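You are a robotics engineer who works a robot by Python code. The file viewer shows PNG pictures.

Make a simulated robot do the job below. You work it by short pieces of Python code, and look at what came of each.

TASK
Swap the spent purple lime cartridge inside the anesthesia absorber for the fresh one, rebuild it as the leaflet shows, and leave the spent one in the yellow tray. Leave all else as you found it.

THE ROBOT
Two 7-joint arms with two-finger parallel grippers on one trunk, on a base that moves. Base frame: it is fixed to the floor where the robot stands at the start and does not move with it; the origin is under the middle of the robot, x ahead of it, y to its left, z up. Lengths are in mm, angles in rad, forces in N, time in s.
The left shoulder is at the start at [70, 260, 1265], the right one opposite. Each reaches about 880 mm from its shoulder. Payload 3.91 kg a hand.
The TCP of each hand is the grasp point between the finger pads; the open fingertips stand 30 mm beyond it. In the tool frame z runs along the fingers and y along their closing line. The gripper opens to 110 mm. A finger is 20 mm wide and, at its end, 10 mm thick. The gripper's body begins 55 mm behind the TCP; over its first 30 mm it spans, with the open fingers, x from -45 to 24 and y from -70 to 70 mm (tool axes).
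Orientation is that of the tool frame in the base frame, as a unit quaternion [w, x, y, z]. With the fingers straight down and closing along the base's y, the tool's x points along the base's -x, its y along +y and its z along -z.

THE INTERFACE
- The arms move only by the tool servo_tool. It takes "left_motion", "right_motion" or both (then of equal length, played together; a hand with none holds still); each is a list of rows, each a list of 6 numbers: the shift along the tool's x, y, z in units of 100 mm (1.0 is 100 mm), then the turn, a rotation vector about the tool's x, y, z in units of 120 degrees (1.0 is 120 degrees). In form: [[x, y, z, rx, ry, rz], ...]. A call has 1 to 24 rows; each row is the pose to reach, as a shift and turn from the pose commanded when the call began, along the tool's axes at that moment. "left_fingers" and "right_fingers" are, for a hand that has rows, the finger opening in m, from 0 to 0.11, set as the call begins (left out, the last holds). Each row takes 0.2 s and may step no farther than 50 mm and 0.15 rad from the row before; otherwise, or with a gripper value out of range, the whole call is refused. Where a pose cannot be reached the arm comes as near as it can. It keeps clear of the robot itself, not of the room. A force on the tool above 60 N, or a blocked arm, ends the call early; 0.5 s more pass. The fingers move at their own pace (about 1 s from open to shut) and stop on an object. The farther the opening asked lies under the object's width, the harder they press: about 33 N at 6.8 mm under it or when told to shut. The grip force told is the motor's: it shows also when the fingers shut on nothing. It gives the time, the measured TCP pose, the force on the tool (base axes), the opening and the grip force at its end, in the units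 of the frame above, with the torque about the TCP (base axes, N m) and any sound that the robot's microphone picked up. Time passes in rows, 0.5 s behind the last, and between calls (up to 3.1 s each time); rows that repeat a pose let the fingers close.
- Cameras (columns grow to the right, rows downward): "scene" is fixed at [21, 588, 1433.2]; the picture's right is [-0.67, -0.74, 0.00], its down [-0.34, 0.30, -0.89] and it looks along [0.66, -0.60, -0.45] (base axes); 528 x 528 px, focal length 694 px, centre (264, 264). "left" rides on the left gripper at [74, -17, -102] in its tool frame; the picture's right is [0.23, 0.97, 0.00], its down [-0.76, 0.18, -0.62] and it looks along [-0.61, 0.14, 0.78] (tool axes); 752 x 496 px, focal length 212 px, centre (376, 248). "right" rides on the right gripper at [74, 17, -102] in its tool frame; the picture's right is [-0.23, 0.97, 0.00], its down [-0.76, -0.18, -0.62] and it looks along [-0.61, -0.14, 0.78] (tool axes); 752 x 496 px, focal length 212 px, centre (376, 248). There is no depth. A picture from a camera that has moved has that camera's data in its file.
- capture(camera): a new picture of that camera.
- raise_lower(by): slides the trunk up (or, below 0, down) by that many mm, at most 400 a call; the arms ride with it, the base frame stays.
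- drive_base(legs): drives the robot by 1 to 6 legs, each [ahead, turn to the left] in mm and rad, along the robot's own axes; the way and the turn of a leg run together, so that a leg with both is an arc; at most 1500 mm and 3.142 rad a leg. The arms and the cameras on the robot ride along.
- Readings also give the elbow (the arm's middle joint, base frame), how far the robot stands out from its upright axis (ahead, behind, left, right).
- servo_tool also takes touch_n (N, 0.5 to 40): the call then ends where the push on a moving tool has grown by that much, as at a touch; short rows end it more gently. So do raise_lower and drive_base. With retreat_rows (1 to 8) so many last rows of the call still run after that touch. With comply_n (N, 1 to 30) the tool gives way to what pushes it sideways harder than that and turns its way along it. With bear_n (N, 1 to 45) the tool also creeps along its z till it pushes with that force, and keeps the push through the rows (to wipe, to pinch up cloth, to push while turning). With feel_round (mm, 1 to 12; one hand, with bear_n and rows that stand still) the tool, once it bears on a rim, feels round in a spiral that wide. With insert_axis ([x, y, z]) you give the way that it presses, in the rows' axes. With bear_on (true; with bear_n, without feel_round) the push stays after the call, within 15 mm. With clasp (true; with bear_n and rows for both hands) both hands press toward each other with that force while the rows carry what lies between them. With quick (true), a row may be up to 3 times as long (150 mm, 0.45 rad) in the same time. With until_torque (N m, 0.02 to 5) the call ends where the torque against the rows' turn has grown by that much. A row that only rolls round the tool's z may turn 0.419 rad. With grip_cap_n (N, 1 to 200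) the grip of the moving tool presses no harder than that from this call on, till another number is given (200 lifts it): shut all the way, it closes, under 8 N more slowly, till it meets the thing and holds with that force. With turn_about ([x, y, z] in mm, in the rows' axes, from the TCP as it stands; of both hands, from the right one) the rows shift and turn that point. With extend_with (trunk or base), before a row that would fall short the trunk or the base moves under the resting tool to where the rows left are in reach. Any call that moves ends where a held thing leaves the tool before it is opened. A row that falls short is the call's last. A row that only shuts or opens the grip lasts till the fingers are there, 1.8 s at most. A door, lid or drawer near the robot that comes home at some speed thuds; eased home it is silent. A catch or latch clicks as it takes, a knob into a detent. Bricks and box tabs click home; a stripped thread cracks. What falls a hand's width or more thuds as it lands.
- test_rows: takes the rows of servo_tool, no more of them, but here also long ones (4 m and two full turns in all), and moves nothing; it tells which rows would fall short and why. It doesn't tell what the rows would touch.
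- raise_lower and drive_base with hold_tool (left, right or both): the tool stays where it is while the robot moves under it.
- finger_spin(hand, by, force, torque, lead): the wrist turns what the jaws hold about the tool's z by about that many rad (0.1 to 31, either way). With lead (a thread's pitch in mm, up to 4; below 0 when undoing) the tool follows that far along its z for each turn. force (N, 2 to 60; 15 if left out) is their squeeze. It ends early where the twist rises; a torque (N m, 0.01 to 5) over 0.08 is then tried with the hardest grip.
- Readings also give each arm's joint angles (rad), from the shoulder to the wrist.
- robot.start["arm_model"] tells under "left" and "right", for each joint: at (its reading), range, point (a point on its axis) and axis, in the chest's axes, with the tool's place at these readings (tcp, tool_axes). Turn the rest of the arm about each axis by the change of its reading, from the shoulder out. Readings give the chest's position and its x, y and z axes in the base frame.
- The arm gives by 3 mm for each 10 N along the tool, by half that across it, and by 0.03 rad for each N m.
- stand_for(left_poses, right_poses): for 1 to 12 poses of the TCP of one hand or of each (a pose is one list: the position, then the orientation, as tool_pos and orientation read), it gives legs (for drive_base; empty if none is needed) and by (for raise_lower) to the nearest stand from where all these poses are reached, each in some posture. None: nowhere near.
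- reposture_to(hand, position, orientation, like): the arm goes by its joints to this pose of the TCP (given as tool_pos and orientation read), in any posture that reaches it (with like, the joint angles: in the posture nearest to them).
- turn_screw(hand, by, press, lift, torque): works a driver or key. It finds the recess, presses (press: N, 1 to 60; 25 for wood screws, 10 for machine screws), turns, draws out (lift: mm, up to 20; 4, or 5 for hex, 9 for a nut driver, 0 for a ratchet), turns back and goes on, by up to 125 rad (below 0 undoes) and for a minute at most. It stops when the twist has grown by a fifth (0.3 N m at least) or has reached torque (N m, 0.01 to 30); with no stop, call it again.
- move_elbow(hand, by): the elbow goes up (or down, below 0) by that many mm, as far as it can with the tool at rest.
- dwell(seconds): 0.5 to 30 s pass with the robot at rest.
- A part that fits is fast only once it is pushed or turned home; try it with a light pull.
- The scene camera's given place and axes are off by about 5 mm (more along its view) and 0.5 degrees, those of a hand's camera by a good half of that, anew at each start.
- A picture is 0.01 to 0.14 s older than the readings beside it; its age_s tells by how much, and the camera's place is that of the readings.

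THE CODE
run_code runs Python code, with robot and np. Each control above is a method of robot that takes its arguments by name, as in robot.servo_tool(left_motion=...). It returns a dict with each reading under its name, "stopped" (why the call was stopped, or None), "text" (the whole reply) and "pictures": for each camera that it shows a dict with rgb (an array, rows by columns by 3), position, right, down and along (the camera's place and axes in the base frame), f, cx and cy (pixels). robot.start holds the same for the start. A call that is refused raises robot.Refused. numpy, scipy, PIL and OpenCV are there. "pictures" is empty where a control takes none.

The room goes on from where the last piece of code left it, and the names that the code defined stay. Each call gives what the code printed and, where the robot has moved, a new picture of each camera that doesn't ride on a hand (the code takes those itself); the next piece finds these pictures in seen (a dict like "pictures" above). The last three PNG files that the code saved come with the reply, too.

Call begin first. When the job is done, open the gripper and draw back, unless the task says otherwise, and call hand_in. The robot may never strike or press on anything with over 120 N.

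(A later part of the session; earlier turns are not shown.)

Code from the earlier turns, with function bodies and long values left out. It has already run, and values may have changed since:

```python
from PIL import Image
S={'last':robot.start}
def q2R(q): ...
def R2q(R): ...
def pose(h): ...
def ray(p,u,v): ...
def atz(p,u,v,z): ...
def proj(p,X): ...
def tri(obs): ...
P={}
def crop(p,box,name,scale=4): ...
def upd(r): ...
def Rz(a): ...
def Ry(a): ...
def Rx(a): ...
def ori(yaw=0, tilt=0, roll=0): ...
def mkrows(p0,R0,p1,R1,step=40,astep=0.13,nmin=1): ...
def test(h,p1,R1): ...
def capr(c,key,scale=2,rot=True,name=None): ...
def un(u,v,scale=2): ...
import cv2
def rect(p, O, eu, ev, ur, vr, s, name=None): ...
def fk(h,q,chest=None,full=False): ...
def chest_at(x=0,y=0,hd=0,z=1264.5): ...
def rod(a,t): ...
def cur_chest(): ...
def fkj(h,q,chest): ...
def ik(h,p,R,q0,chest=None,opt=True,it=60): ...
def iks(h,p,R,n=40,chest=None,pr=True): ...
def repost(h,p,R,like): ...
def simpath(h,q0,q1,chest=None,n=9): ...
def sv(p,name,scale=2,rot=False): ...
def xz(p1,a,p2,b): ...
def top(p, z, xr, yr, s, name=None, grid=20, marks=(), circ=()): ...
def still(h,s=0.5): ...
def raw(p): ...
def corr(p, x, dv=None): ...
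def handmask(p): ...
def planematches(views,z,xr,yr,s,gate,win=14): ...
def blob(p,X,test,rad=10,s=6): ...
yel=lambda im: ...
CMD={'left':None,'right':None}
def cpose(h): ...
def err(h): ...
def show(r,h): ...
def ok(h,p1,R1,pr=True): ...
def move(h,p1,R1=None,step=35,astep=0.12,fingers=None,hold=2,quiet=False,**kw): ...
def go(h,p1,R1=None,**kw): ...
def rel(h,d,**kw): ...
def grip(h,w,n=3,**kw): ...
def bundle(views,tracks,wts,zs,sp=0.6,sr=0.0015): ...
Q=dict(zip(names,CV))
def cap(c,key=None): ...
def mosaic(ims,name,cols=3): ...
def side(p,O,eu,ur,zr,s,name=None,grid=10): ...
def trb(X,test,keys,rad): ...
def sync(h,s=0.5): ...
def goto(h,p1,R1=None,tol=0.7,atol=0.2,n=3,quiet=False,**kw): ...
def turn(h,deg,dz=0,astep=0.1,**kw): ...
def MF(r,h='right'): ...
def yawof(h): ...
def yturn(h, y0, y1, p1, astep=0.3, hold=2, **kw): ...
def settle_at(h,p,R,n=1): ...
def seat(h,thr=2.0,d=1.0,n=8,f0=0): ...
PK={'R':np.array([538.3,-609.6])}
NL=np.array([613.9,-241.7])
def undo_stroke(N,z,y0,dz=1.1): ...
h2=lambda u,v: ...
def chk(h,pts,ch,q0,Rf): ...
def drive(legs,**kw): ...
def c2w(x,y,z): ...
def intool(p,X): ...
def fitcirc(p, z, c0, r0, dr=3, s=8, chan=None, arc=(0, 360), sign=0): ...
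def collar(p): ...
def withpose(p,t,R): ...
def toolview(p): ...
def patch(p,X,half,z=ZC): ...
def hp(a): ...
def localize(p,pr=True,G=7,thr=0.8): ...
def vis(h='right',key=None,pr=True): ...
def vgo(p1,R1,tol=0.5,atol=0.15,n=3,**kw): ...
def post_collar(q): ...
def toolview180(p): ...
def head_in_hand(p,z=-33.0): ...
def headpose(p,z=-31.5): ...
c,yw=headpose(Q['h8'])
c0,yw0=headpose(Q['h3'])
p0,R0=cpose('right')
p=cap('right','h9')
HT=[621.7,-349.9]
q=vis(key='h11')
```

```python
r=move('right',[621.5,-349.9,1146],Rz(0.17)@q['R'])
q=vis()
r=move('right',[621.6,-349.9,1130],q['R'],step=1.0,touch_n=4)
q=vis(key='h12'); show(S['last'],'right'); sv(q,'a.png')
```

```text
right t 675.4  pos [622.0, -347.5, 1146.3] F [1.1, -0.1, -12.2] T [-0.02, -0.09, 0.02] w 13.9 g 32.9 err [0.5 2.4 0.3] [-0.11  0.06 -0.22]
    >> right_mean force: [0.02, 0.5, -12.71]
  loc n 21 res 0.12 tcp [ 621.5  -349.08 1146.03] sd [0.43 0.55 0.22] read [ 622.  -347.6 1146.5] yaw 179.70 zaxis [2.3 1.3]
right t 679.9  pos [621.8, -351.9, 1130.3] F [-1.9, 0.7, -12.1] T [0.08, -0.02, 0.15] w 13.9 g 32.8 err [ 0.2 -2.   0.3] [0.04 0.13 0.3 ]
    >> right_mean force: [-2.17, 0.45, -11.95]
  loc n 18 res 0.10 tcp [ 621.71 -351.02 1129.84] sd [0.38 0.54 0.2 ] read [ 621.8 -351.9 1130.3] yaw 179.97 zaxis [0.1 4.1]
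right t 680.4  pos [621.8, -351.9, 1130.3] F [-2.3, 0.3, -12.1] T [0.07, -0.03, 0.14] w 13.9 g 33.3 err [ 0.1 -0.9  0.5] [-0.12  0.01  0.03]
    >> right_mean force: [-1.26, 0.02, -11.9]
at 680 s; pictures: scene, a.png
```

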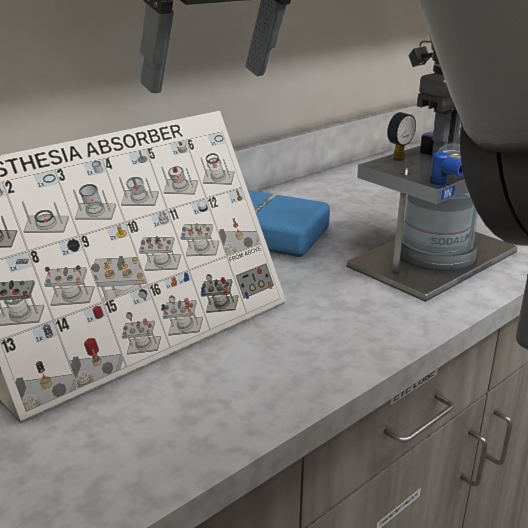

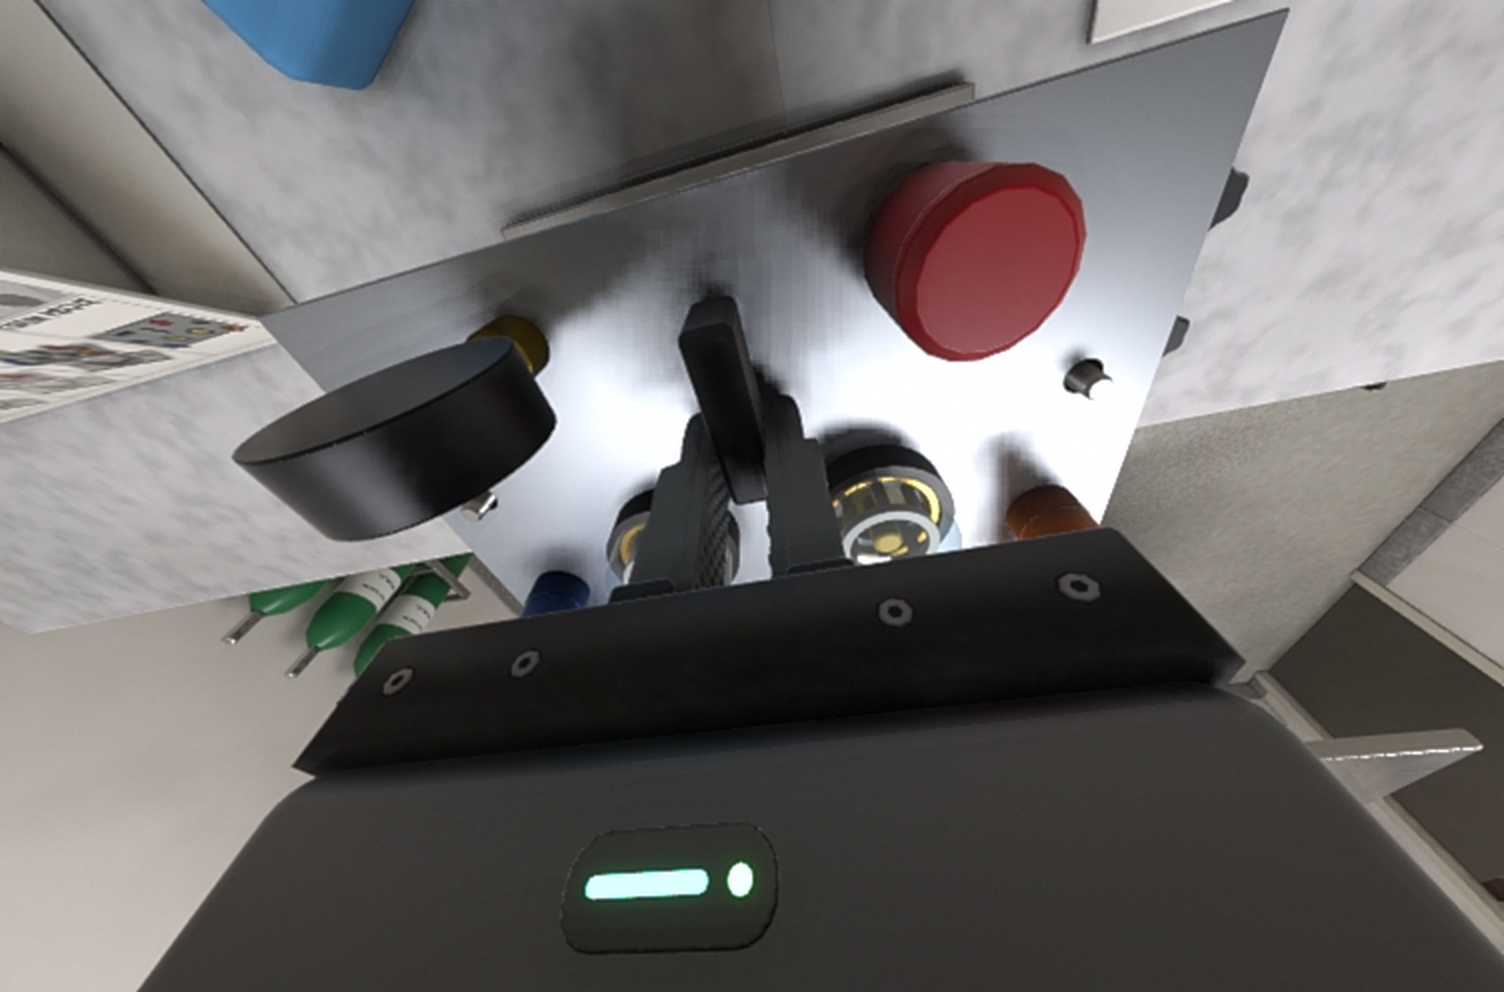

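```python
r=move('right',[621.5,-350.4,1125],q['R'],step=1.0,hold=3)
for i in range(10):
    r=rel('right',[0,0,-1.2],hold=3)
    if MF(r)[2]>2: break
p=cap('right'); q=localize(p)
if MF(r)[2]>2 and q['tcp'][2]<1125:
    r=grip('right',0.034,n=4)
    q=vis(key='h13'); print(headpose(q))
    r=rel('right',[0,0,45],step=8)
    q=vis(key='h14'); sv(q,'a.png')
    mosaic([top(x,1092.5,(530,700),(-490,-210),4,grid=20) for x in (Q['h0L'],q)],'b.png',1)
```

```text
right t 682.1  pos [621.5, -350.5, 1125.5] F [0.4, 0.7, -12.8] T [-0.03, -0.08, 0.09] w 13.9 g 32.8 err [ 0.  -0.1  0.5] [-0.12 -0.22 -0.08]
    >> right_mean force: [0.2, -0.2, -12.52]
right t 683.0  pos [621.0, -349.8, 1124.3] F [0.9, -0.8, -11.9] T [-0.02, -0.07, 0.1] w 13.9 g 32.8 err [-0.5  0.6  0.5] [-0.12 -0.11 -0.08]
    >> right_mean force: [0.11, -0.14, -11.89]
right t 683.9  pos [621.0, -349.8, 1124.2] F [0.4, -1.8, -8.9] T [-0.02, -0.02, 0.05] w 13.9 g 33.1 err [-0.5  0.6  1.6] [-0.35  0.01  0.03]
    >> right_mean force: [1.26, -0.93, -9.77]
right t 684.8  pos [621.0, -349.7, 1124.2] F [-0.3, 0.5, -7.2] T [-0.02, -0.03, 0.03] w 13.9 g 32.9 err [-0.5  0.7  2.8] [-0.35  0.01  0.03]
    >> right_mean force: [-0.16, -0.92, -7.13]
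right t 685.7  pos [621.0, -349.7, 1124.2] F [1.0, -3.2, -1.8] T [-0.02, 0.03, 0.05] w 13.9 g 33.0 err [-0.5  0.7  4. ] [-0.35  0.01  0.03]
    >> right_mean force: [1.61, -2.44, -2.61]
right t 686.6  pos [621.0, -349.6, 1124.2] F [1.2, -1.9, 0.4] T [-0.01, 0.03, 0.01] w 13.9 g 33.0 err [-0.5  0.8  5.2] [-0.35  0.01  0.03]
    >> right_mean force: [1.18, -1.84, -0.26]
right t 687.5  pos [620.9, -349.6, 1124.2] F [2.7, -4.3, 3.2] T [-0.02, 0.04, 0.07] w 13.9 g 33.0 err [-0.6  0.8  6.4] [-0.35  0.01  0.03]
    >> right_mean force: [3.47, -3.65, 3.1]
  loc n 17 res 0.11 tcp [ 621.58 -350.1  1123.86] sd [0.38 0.53 0.2 ] read [ 620.9 -349.6 1124.2] yaw 179.88 zaxis [-0.6  1.9]
right t 690.4  pos [620.8, -350.1, 1123.8] F [-0.1, -0.5, 1.3] T [-0.02, -0.04, 0.03] w 33.8 g 0.1 err [-0.7  0.3  6. ] [-0.35  0.01  0.03]
    >> right_mean force: [0.04, 0.09, -1.1]
  loc n 18 res 0.09 tcp [ 621.05 -350.16 1123.71] sd [0.37 0.53 0.19] read [ 620.6 -349.8 1124. ] yaw 179.83 zaxis [-0.3  1.8]
(array([ -3.49,   3.57, -26.35]), np.float64(-0.61))
right t 692.6  pos [621.4, -349.3, 1164.4] F [0.4, 0.0, -0.3] T [-0.01, 0.0, -0.01] w 33.8 g 0.1 err [ 0.3  0.9 -4.3] [-0.22 -0.02  0.06]
    >> right_mean force: [0.28, -0.04, -0.06]
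  loc n 26 res 0.08 tcp [ 621.94 -349.3  1163.29] sd [0.37 0.44 0.18] read [ 621.3 -349.2 1164.2] yaw 179.85 zaxis [0.2 1.9]
at 693 s; pictures: scene, a.png, b.png
```

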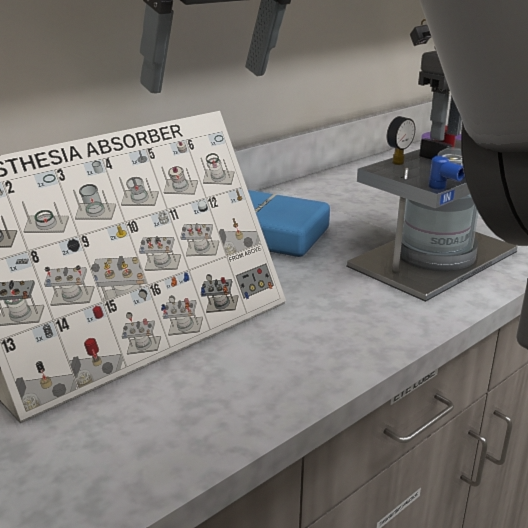

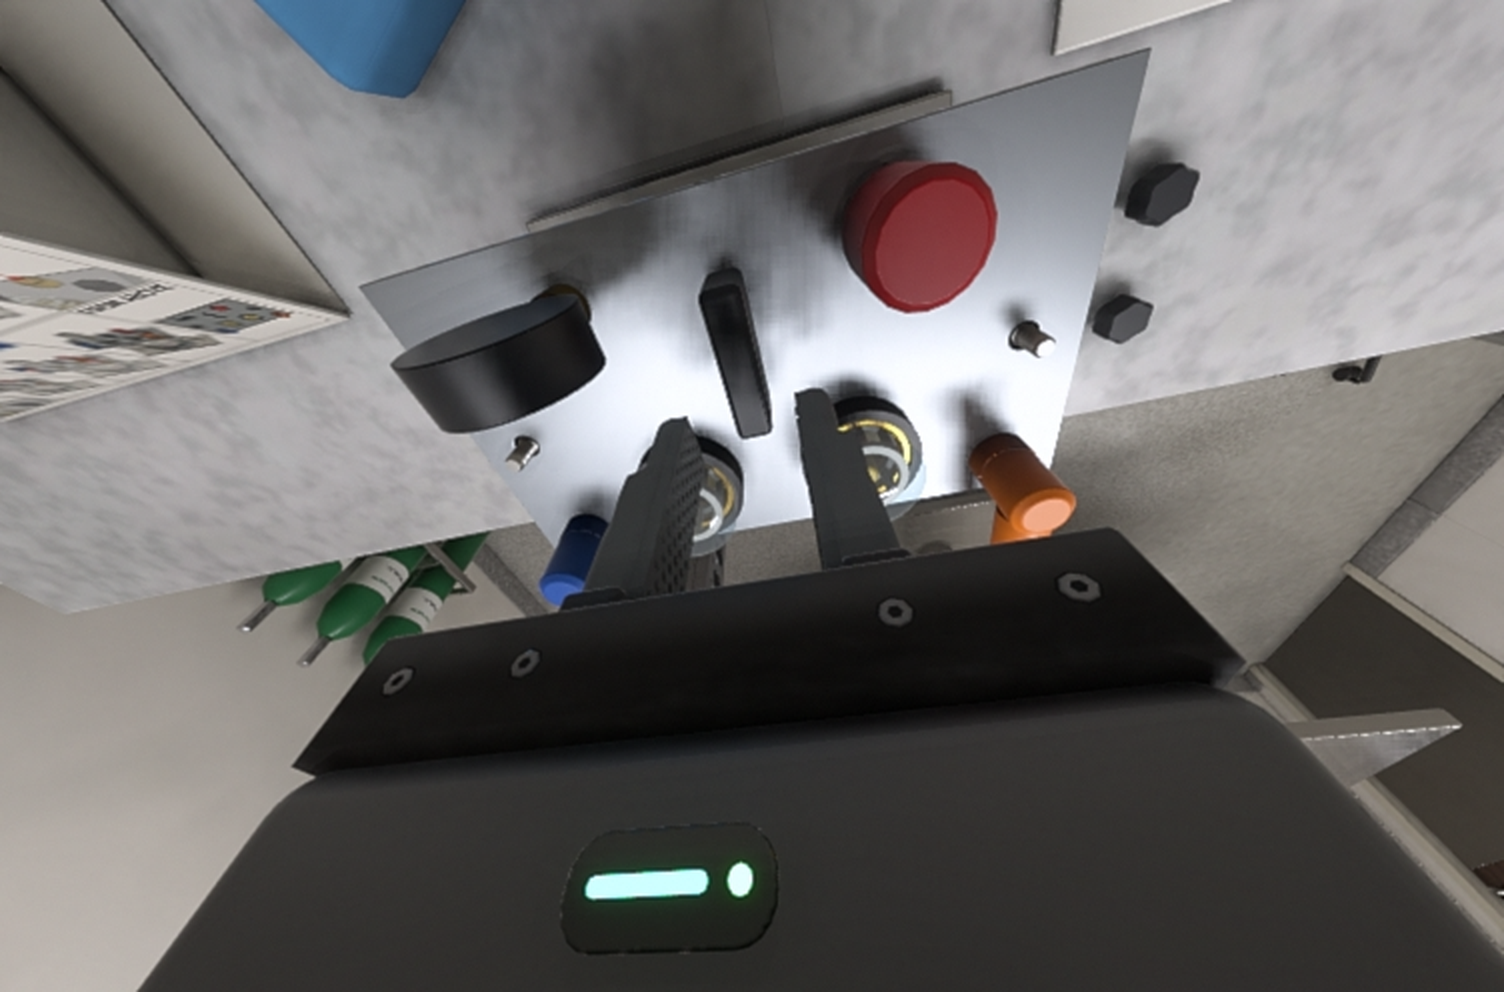

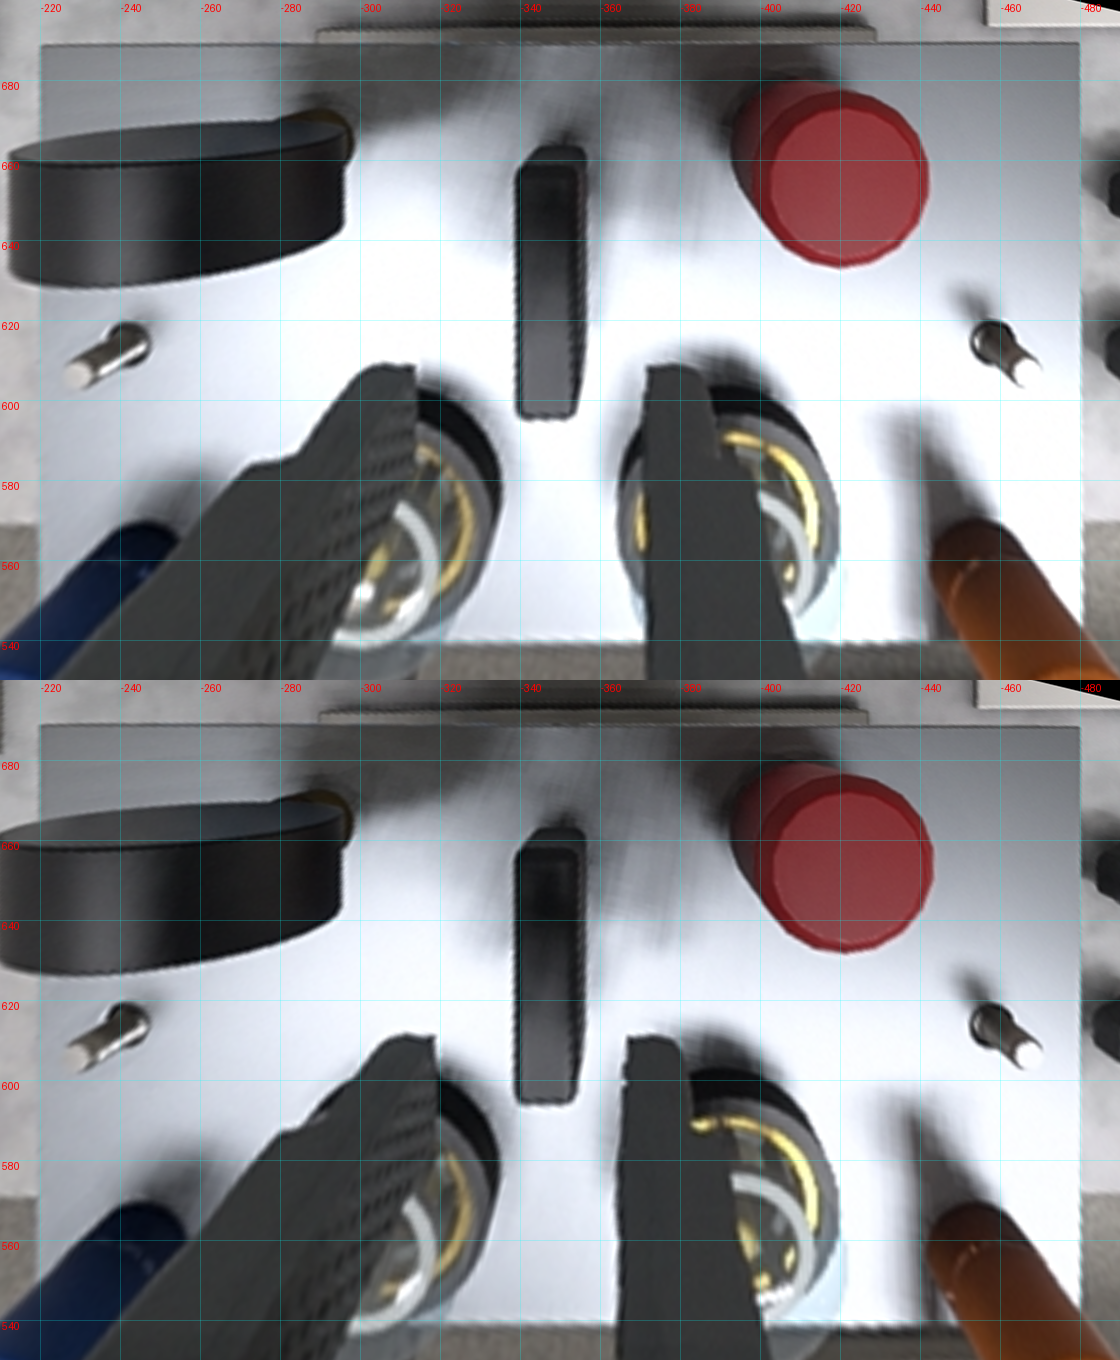

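```python
r=rel('right',[0,0,50])
r=yturn('right',180,0,cpose('right')[0],astep=0.3)
r=go('right',[645,-627,1210],ori(0),fingers=0.046)
r=go('right',[645,-627,1040],ori(0))
q=vis(key='p0')
def darkcen(q,X,rad=24,s=6):
    im=rect(q,X,[0,-1,0],[1,0,0],(-rad,rad),(-rad,rad),s).astype(float).mean(2); m=(im<100).astype(np.uint8)
    n,l,st,ce=cv2.connectedComponentsWithStats(m); k=1+st[1:,4].argmax(); u,v=ce[k]
    return np.array([X[0]+rad-v/s,X[1]+rad-u/s]),st[k,4]/s/s
for k in 'RL': print(k,darkcen(q,[*PK[k],937]))
top(q,937,(505,650),(-645,-575),6,'b.png',grid=10);
```

```text
right t 694.2  pos [622.6, -350.2, 1213.7] F [0.5, 0.8, 0.0] T [0.01, 0.0, 0.0] w 33.8 g 0.0 err [ 0.7 -0.9  0.4] [-0.22  0.01  0.04]
    >> right_mean force: [0.1, -0.54, -0.05]
right t 696.8  pos [621.1, -349.5, 1213.6] F [-0.1, 0.9, -0.4] T [0.02, -0.03, 0.0] w 33.8 g 0.0 err [-0.8 -0.2  0.3] [-0.22  0.12  0.04]
    >> right_mean force: [-0.06, 0.05, -0.16]
right t 699.8  pos [645.1, -623.3, 1211.5] F [-0.5, -0.1, 0.1] T [0.03, 0.02, -0.03] w 45.7 g 0.0 err [0.1 3.7 1.5] [-0.46 -0.34  0.11]
    >> right hand out of reach, approached as far as the arm can: row 8 (row 8: joint 3, 5 at its end (1 is at the shoulder); short by 6.0 mm and 0.0 rad)
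right t 701.5  pos [644.6, -622.9, 1037.2] F [0.2, 0.3, -1.0] T [0.04, 0.01, -0.04] w 45.7 g 0.1 err [-0.4  4.1 -2.8] [-0.46 -0.34  0.11]
    >> right_mean force: [-0.1, 0.0, -0.17]
  loc n 38 res 0.16 tcp [ 644.9  -623.28 1036.8 ] sd [0.16 0.15 0.13] read [ 644.9 -623.2 1036.9] yaw 0.03 zaxis [ 6.  -9.1]
R (array([ 532.976, -608.379]), np.float64(1639.638888888889))
L (array([ 614.168, -611.379]), np.float64(817.8888888888888))
at 702 s; pictures: scene, b.png
```

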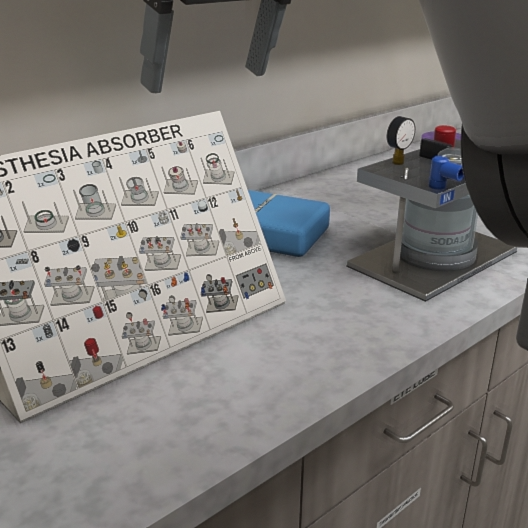

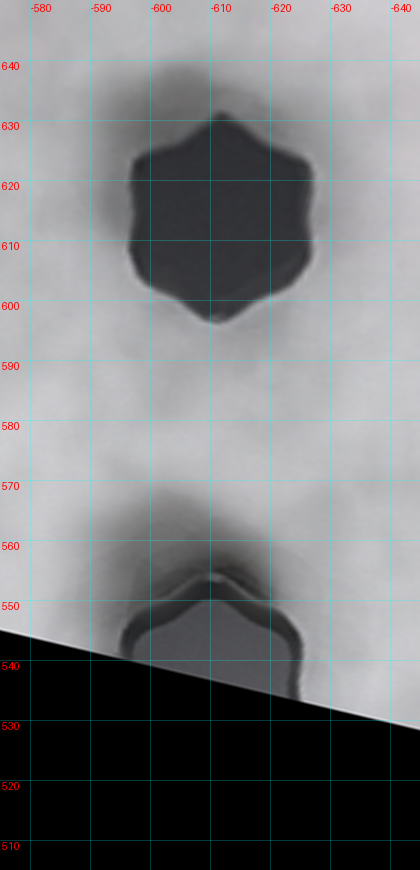

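```python
PK['L']=np.array([613.9,-611.3])
r=go('right',[*PK['L'],990],ori(0),step=12)
q=vis()
r=go('right',[*PK['L'],960],ori(0),step=5,touch_n=3)
q=vgo([*PK['L'],960],ori(0),tol=0.7,atol=0.3,n=3)
r=grip('right',0.0,n=5)
r=rel('right',[0,0,25],step=5)
p=cap('right','p1')
mosaic([top(toolview(Q[k]),-14.5,(-25,25),(-25,25),10,grid=5,circ=[(0,0,14.5),(0,0,16.7)]) for k in ('p1','n2','n6')],'a.png',3)
```

```text
right t 704.0  pos [614.1, -611.1, 992.4] F [0.0, 0.5, -0.2] T [0.0, 0.0, 0.02] w 45.7 g 0.0 err [0.2 0.2 2.4] [-0.11  0.    0.11]
    >> right_mean force: [0.0, 0.13, -0.25]
  loc n 32 res 0.19 tcp [ 612.92 -610.68  993.3 ] sd [0.12 0.12 0.16] read [ 614.2 -610.9  992.5] yaw 0.13 zaxis [-0.4 -1.3]
right t 706.5  pos [615.7, -612.8, 961.8] F [0.8, -1.0, -0.4] T [0.02, 0.01, -0.02] w 45.7 g 0.0 err [ 1.8 -1.5  1.8] [-0.11  0.    0.11]
    >> right_mean force: [0.01, -0.08, 0.3]
  loc n 28 res 0.20 tcp [ 614.52 -611.86  960.11] sd [0.09 0.1  0.12] read [ 615.8 -612.8  961.5] yaw 0.20 zaxis [-0.7 -0.9]
  loc n 27 res 0.19 tcp [ 613.91 -611.19  959.76] sd [0.08 0.1  0.1 ] read [ 615.4 -611.8  960.6] yaw 0.15 zaxis [-0.5 -3.1]
right t 710.0  pos [615.2, -611.5, 960.6] F [0.9, 0.0, 0.7] T [0.02, 0.05, -0.01] w 30.9 g 32.9 err [ 1.3 -0.3  0.8] [ 0.41 -0.26 -0.03]
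    >> right_mean force: [-0.04, 0.08, 0.34]
right t 711.5  pos [614.6, -611.2, 983.9] F [0.8, -0.2, 0.2] T [0.02, -0.02, 0.02] w 30.9 g 33.1 err [ 0.7 -0.  -0.9] [ 0.52 -0.26 -0.15]
    >> right_mean force: [-0.08, 0.15, -0.09]
at 712 s; pictures: scene, a.png
```

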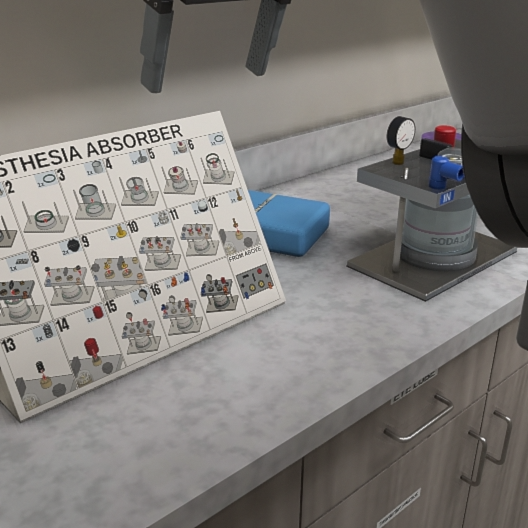

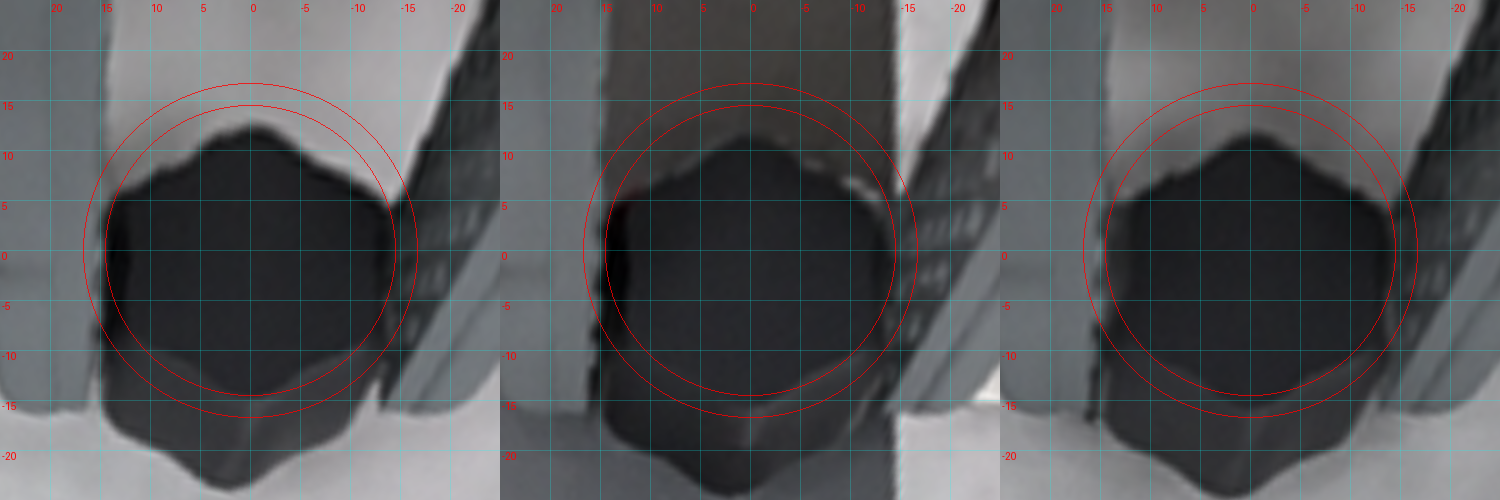

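```python
r=go('right',[600,-580,1205],ori(0))
r=go('right',[*NL,1205],ori(0))
r=yturn('right',0,300,cpose('right')[0],astep=0.3)
r=go('right',[614.2,-242.2,1175],ori(300),step=8,touch_n=3)
q=vis(key='q0')
top(q,1108,(594,634),(-262,-222),14,'a.png',grid=5,circ=[(614,-241.7,4)]); sv(q,'b.png')
```

```text
right t 713.8  pos [600.4, -580.9, 1207.0] F [-0.9, -0.1, 0.2] T [0.01, -0.02, 0.05] w 30.9 g 32.5 err [ 0.4 -0.9  2. ] [ 0.11 -0.   -0.  ]
    >> right_mean force: [0.1, 0.27, 0.36]
right t 716.7  pos [615.9, -244.3, 1205.1] F [-0.2, -0.4, -0.1] T [0.0, 0.0, -0.01] w 30.9 g 33.1 err [ 2.  -2.6  0.1] [ 0.57  0.   -0.46]
    >> right_mean force: [-0.03, 0.26, -0.4]
right t 720.8  pos [616.2, -242.1, 1207.9] F [0.5, -0.6, 0.2] T [-0.02, 0.02, 0.01] w 30.9 g 32.9 err [ 2.3 -0.4  2.9] [ 0.16  0.04 -0.51]
    >> right_mean force: [0.02, -0.08, -0.28]
right t 722.6  pos [616.8, -244.1, 1176.9] F [0.2, -0.2, -1.0] T [0.0, -0.01, 0.02] w 30.9 g 33.6 err [ 2.6 -1.9  1.9] [ 0.21  0.14 -0.51]
    >> right_mean force: [-0.23, 0.1, -0.07]
  loc n 16 res 0.07 tcp [ 616.55 -243.09 1177.7 ] sd [0.48 0.56 0.67] read [ 616.8 -244.1 1177.1] yaw -60.56 zaxis [-2.4  4.8]
at 723 s; pictures: scene, a.png, b.png
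```

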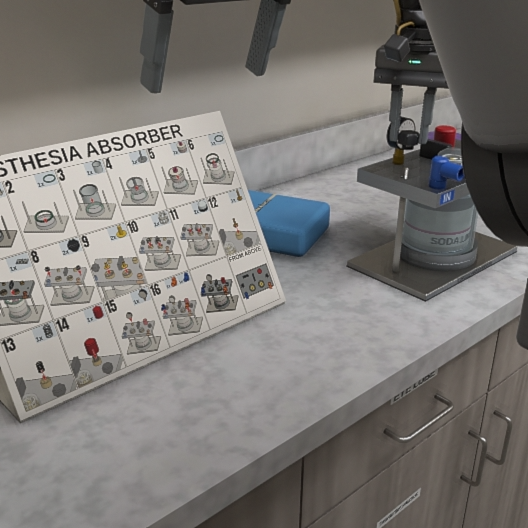

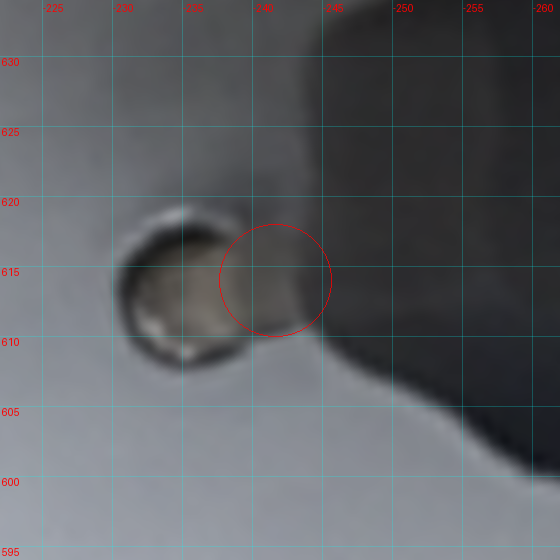

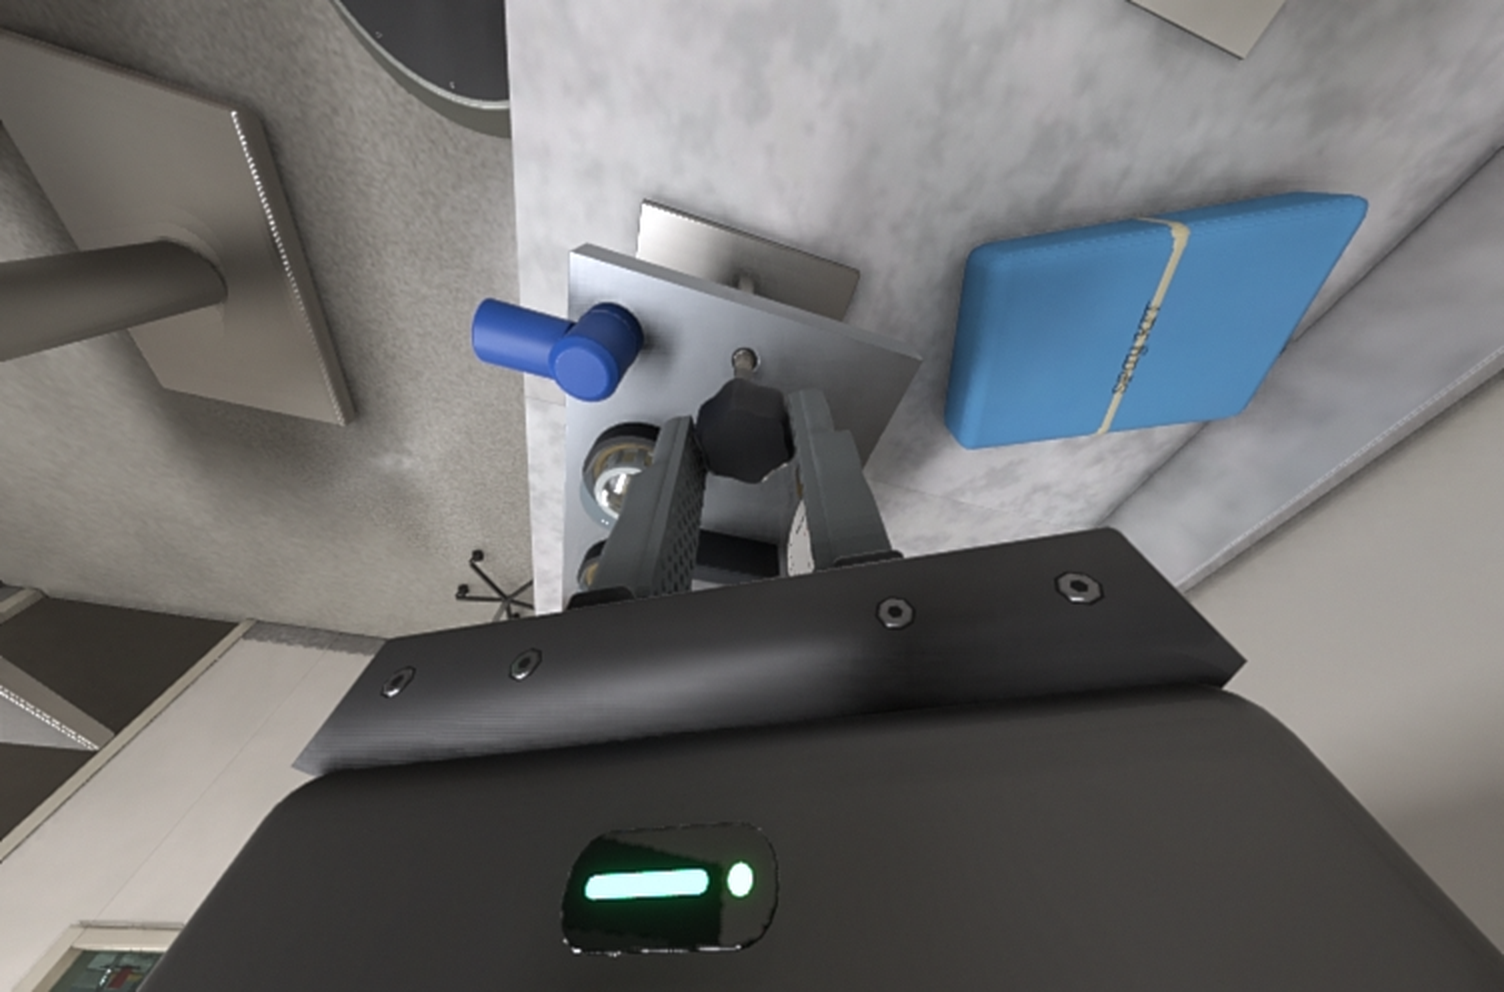

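```python
NT=[614.3,-242.0]
r=move('right',[*NT,1153],ori(300),step=5,touch_n=3)
q=vgo([*NT,1153],ori(300),tol=0.7,atol=0.3,n=4)
r=move('right',[*NT,1130],ori(300),step=1.1,touch_n=3)
q=vis(key='q1'); show(S['last'],'right')
```

```text
right t 724.7  pos [614.4, -243.0, 1152.4] F [0.0, 0.3, 0.3] T [0.01, -0.02, -0.03] w 30.9 g 33.2 err [ 0.1 -1.  -0.6] [-0.02 -0.26  0.51]
    >> right_mean force: [-0.09, 0.37, -0.56]
  loc n 14 res 0.15 tcp [ 614.65 -241.96 1153.03] sd [0.46 0.53 0.67] read [ 614.7 -243.1 1152.8] yaw -59.57 zaxis [3.6 0.1]
right t 728.8 STOP: stopped in row 16 (right hand): the force on the tool changed by as much as was asked; the commanded pose now  pos [614.3, -243.4, 1138.2] F [-0.6, 0.3, 0.8] T [-0.01, -0.02, 0.01] w 30.9 g 33.0 
  loc n 9 res 0.12 tcp [ 614.59 -242.8  1138.28] sd [0.46 0.51 0.66] read [ 614.3 -243.4 1138.2] yaw -59.99 zaxis [1.8 0.7]
right t 729.4  pos [614.3, -243.4, 1138.2] F [-0.2, 0.0, 0.8] T [-0.02, -0.05, -0.02] w 30.9 g 32.9 err [-0.3 -0.6 -0.1] [ 0.   -0.06 -0.01]
    >> right_mean force: [-0.31, -0.05, 0.5]
at 729 s; pictures: scene
```

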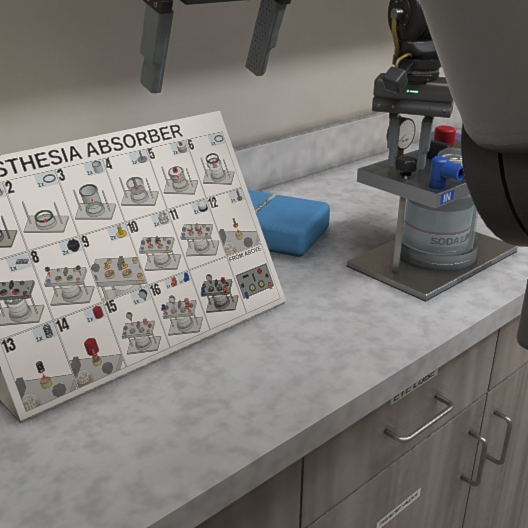

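```python
r=rel('right',[0,0.3,-1.5],hold=3)
r=yturn('right',300,0,cpose('right')[0]+[0,0,-1.1],hold=3,astep=0.26,until_torque=0.3)
if not r['stopped']:
    r=rel('right',[0,0,4],hold=3)
    r=rel('right',[0,0,-2.5],hold=3)
q=vis()
```

```text
right t 730.2  pos [614.3, -243.3, 1138.2] F [0.8, -2.1, 4.0] T [-0.06, 0.06, 0.01] w 30.9 g 33.5 err [-0.3 -0.8  1.4] [-0.15 -0.1  -0.26]
    >> right_mean force: [1.04, -1.46, 3.96]
right t 735.1  pos [614.3, -241.4, 1138.1] F [1.3, 1.6, 2.9] T [0.04, 0.02, 0.02] w 30.9 g 33.5 err [-0.3  1.1  2.4] [ 0.19 -0.13 -0.12]
    >> right_mean force: [1.45, 1.0, 3.04]
right t 736.0  pos [614.3, -241.4, 1138.2] F [-0.1, -0.5, -6.6] T [0.02, -0.02, -0.03] w 30.9 g 32.9 err [-0.3  1.1 -1.5] [ 0.08 -0.13 -0.12]
    >> right_mean force: [0.81, -0.23, -5.73]
right t 736.9  pos [614.3, -241.3, 1138.2] F [0.7, -1.3, -1.8] T [-0.01, -0.03, -0.04] w 30.9 g 32.7 err [-0.3  1.2  1. ] [ 0.08 -0.13 -0.01]
    >> right_mean force: [0.72, -1.36, -2.76]
  loc n 23 res 0.18 tcp [ 614.81 -240.9  1136.6 ] sd [0.32 0.28 0.18] read [ 614.3 -241.3 1138.2] yaw 0.10 zaxis [5.1 1.5]
at 737 s; pictures: scene
```

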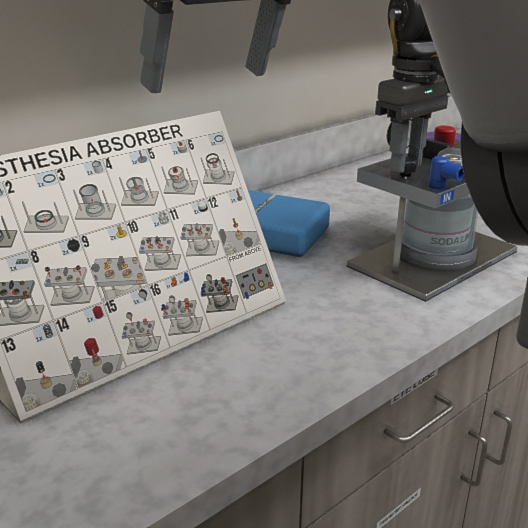

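```python
def regrip(N,z,ycur,ynew):
    r=grip('right',0.040,n=3,quiet=True)
    r=yturn('right',ycur,ynew,cpose('right')[0],hold=3,astep=0.35)
    for i in range(3):
        q=vis(pr=False); pm=(q['tcp']+pose('right')[0])/2; CMD['right']=(pm,q['R'])
        if np.linalg.norm(pm-[*N,z])<0.9 or i==2: break
        r=move('right',[*N,z],ori(ynew),quiet=True,hold=2)
    r=grip('right',0.0,n=4)
    return r
NL=np.array([614.1,-241.9])
z=1136.6; tot=300
for k in range(2):
    regrip(NL,z,0,300)
    r=yturn('right',300,0,cpose('right')[0]+[0,0,-1.3],hold=3,astep=0.26,until_torque=0.2); tot+=300; z-=1.1
    if r['stopped']: break
print(tot); q=vis()
```

```text
right t 742.3  pos [614.0, -242.2, 1138.4] F [-0.2, 0.7, -0.4] T [-0.01, -0.02, -0.04] w 39.8 g 0.1 err [-0.8 -1.3  1.8] [0.13 0.43 0.16]
    >> right_mean force: [-0.27, 0.34, 0.25]
right t 746.6  pos [613.6, -242.1, 1136.9] F [0.8, 0.6, 0.5] T [0.0, 0.03, -0.02] w 31.1 g 33.2 err [ 0.2 -0.3  0.1] [ 0.16 -0.01 -0.58]
    >> right_mean force: [-0.02, 0.19, -0.15]
right t 751.5  pos [615.2, -241.6, 1137.1] F [4.4, 3.4, -1.3] T [-0.07, 0.0, 0.03] w 31.1 g 32.6 err [1.8 0.2 1.6] [ 0.16 -0.27 -0.52]
    >> right_mean force: [4.38, 2.45, 0.56]
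right t 756.8  pos [614.0, -242.2, 1134.8] F [-0.4, 0.0, -0.3] T [-0.03, -0.01, 0.01] w 40.2 g 0.1 err [ 0.6 -0.4 -0.7] [ 0.2  -0.16 -0.07]
    >> right_mean force: [0.19, 0.3, -0.3]
right t 758.9  pos [614.5, -241.9, 1134.6] F [1.2, 0.4, 0.3] T [0.04, -0.02, -0.01] w 31.1 g 32.7 err [ 0.8  0.  -0.2] [ 0.05 -0.08  0.05]
    >> right_mean force: [0.83, 0.44, 0.21]
right t 763.8  pos [614.4, -242.2, 1133.7] F [4.7, 1.6, 0.5] T [-0.06, 0.04, -0.01] w 31.1 g 32.6 err [ 0.7 -0.3  0.2] [-0.22 -0.18 -0.26]
    >> right_mean force: [4.08, 1.96, 0.87]
900
  loc n 22 res 0.15 tcp [ 614.8  -240.9  1133.82] sd [0.32 0.27 0.19] read [ 614.4 -242.2 1133.7] yaw -0.61 zaxis [ 6.4 -6.2]
at 764 s; pictures: scene
```

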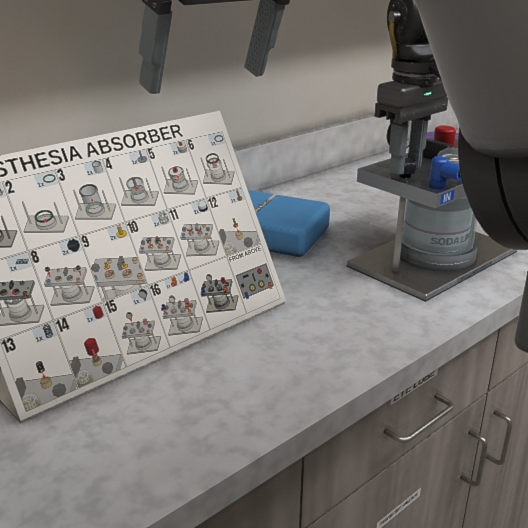

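```python
def slow_tighten(N,z,y0,tot,nstrokes=2,ut=0.2):
    for k in range(nstrokes):
        regrip(N,z,y0,y0+300); y=y0+300
        for j in range(5):
            F=MF(S['last']); d=np.array([F[0]*0.1,F[1]*0.1,-0.22]); 
            r=yturn('right',y,y-60,cpose('right')[0]+d,hold=3,astep=0.08,until_torque=ut)
            if r['stopped']:
                cpose('right'); yy=yawof('right'); dd=(y-yy)%360; print('stopped at total',tot+dd); return tot+dd,y-dd,True
            y-=60; tot+=60
        z-=1.1; print('total',tot)
    return tot,y,False
tot,y,hit=slow_tighten(NL,1133.8,0,900)
q=vis(key='q2')
```

```text
right t 770.0  pos [612.2, -243.6, 1134.3] F [0.1, -0.7, 0.6] T [0.01, -0.01, 0.0] w 39.9 g 0.1 err [-2.6 -2.7  0.5] [ 0.21 -0.34  0.35]
    >> right_mean force: [0.14, -0.01, -0.34]
right t 774.5  pos [613.8, -241.0, 1133.7] F [1.6, -0.2, 0.4] T [0.03, -0.04, 0.02] w 31.1 g 32.6 err [-0.2 -0.1 -0.6] [ 0.01 -0.12 -0.02]
    >> right_mean force: [0.94, 0.7, 0.03]
right t 778.0  pos [613.1, -243.4, 1134.2] F [-2.7, -0.4, 0.4] T [-0.18, -0.22, 0.02] w 31.1 g 33.2 err [-1.  -2.5  0.1] [-0.27 -0.41  0.23]
    >> right_mean force: [-2.74, -0.74, -0.05]
right t 781.5  pos [612.4, -242.4, 1133.5] F [-2.6, 1.9, 0.4] T [-0.01, -0.02, 0.04] w 31.1 g 32.9 err [-1.4 -1.5 -0.3] [-0.57 -0.05 -0.09]
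    >> right_mean force: [-2.7, 1.42, 0.19]
right t 785.0  pos [613.6, -240.9, 1133.2] F [0.8, 0.7, 0.7] T [-0.19, 0.14, -0.02] w 31.1 g 32.8 err [ 0.1 -0.1 -0.4] [-0.23  0.15  0.03]
    >> right_mean force: [0.47, 0.76, 0.71]
right t 788.5  pos [613.1, -241.4, 1134.0] F [-0.2, 1.7, -0.5] T [-0.02, -0.03, -0.02] w 31.1 g 32.7 err [-0.5 -0.7  0.6] [ 0.07 -0.08  0.04]
    >> right_mean force: [-0.21, 0.54, 0.66]
right t 792.0  pos [613.9, -241.7, 1132.9] F [2.0, 1.4, -0.3] T [0.01, 0.03, -0.01] w 31.1 g 33.1 err [ 0.3 -1.  -0.3] [-0.11 -0.28  0.13]
    >> right_mean force: [1.66, 2.15, 0.52]
total 1200
right t 796.9  pos [613.8, -242.7, 1131.8] F [-0.2, -0.5, 0.7] T [-0.01, -0.01, -0.02] w 40.2 g 0.0 err [ 0.2 -2.  -1.4] [-0.13  0.09  0.13]
    >> right_mean force: [0.54, 0.25, -0.22]
right t 799.0  pos [614.0, -242.7, 1131.5] F [0.4, -0.8, -0.6] T [0.0, 0.0, -0.01] w 30.9 g 33.2 err [ 0.2 -0.7 -0.5] [-0.01 -0.02  0.07]
    >> right_mean force: [0.19, 0.09, 0.24]
right t 803.0  pos [613.8, -242.7, 1131.3] F [-1.5, 0.1, -2.9] T [0.06, -0.05, 0.0] w 30.9 g 33.2 err [ 0.  -0.7 -0.4] [ 0.03 -0.26  0.17]
    >> right_mean force: [-1.13, 0.59, -0.24]
right t 806.5  pos [613.6, -241.6, 1132.1] F [-1.1, 0.3, -0.5] T [0.0, 0.04, -0.02] w 30.9 g 33.1 err [-0.1  0.3  0.6] [-0.01 -0.56  0.28]
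    >> right_mean force: [-1.23, 1.17, 0.17]
right t 810.7  pos [613.8, -241.4, 1131.9] F [0.6, -2.2, -2.4] T [-0.02, -0.07, -0.01] w 30.9 g 32.8 err [0.2 0.4 0.6] [ 0.13 -0.23  0.17]
    >> right_mean force: [0.4, -1.19, -0.24]
right t 814.3  pos [613.9, -241.4, 1131.7] F [-0.2, -0.3, -2.0] T [-0.11, -0.08, 0.02] w 30.9 g 32.5 err [0.3 0.5 0.6] [-0.17 -0.37  0.17]
    >> right_mean force: [-0.78, -0.31, -3.54]
right t 817.7  pos [613.8, -241.7, 1131.6] F [2.2, 0.6, -0.2] T [-0.02, -0.01, 0.01] w 30.9 g 33.5 err [0.3 0.3 0.7] [-0.24 -0.33  0.4 ]
    >> right_mean force: [2.03, 1.13, -0.33]
total 1500
  loc n 21 res 0.18 tcp [ 614.06 -240.84 1131.07] sd [0.34 0.28 0.19] read [ 613.8 -241.7 1131.6] yaw 0.17 zaxis [ 2.2 -2.1]
at 818 s; pictures: scene
```

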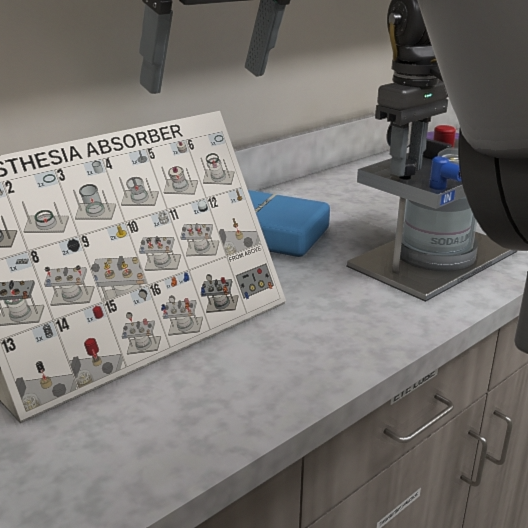

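```python
r=grip('right',0.042,n=3)
r=go('right',[*NL,1165.3],ori(0),step=8)
q=vis(key='q3')
mosaic([top(x,1117.5,(589,639),(-266,-216),10,grid=5,circ=[(614,-241,14.5)]) for x in (Q['n8L'],q)],'a.png',2)
s=cap('scene','s2'); mosaic([Image.fromarray(x['rgb']).crop((375,140,435,200)).resize((600,600),Image.BICUBIC) for x in (P['s1'],s)],'b.png',2)
```

```text
right t 820.2  pos [612.9, -243.2, 1132.4] F [-0.2, -0.3, -0.4] T [0.02, -0.02, 0.01] w 42.1 g 0.2 err [-1.2 -2.4  1.3] [ 0.    0.01 -0.51]
    >> right_mean force: [0.33, 0.05, -0.74]
right t 821.8  pos [614.1, -244.7, 1166.6] F [-0.6, 0.3, -0.1] T [0.03, -0.01, 0.03] w 42.1 g 0.0 err [ 0.  -2.8  1.3] [ 0.34  0.23 -0.34]
    >> right_mean force: [-0.34, 0.04, 0.46]
  loc n 25 res 0.14 tcp [ 612.41 -242.63 1166.15] sd [0.33 0.31 0.22] read [ 614.  -244.4 1166.8] yaw -0.35 zaxis [-2.9  4.5]
at 822 s; pictures: scene, a.png, b.png
```

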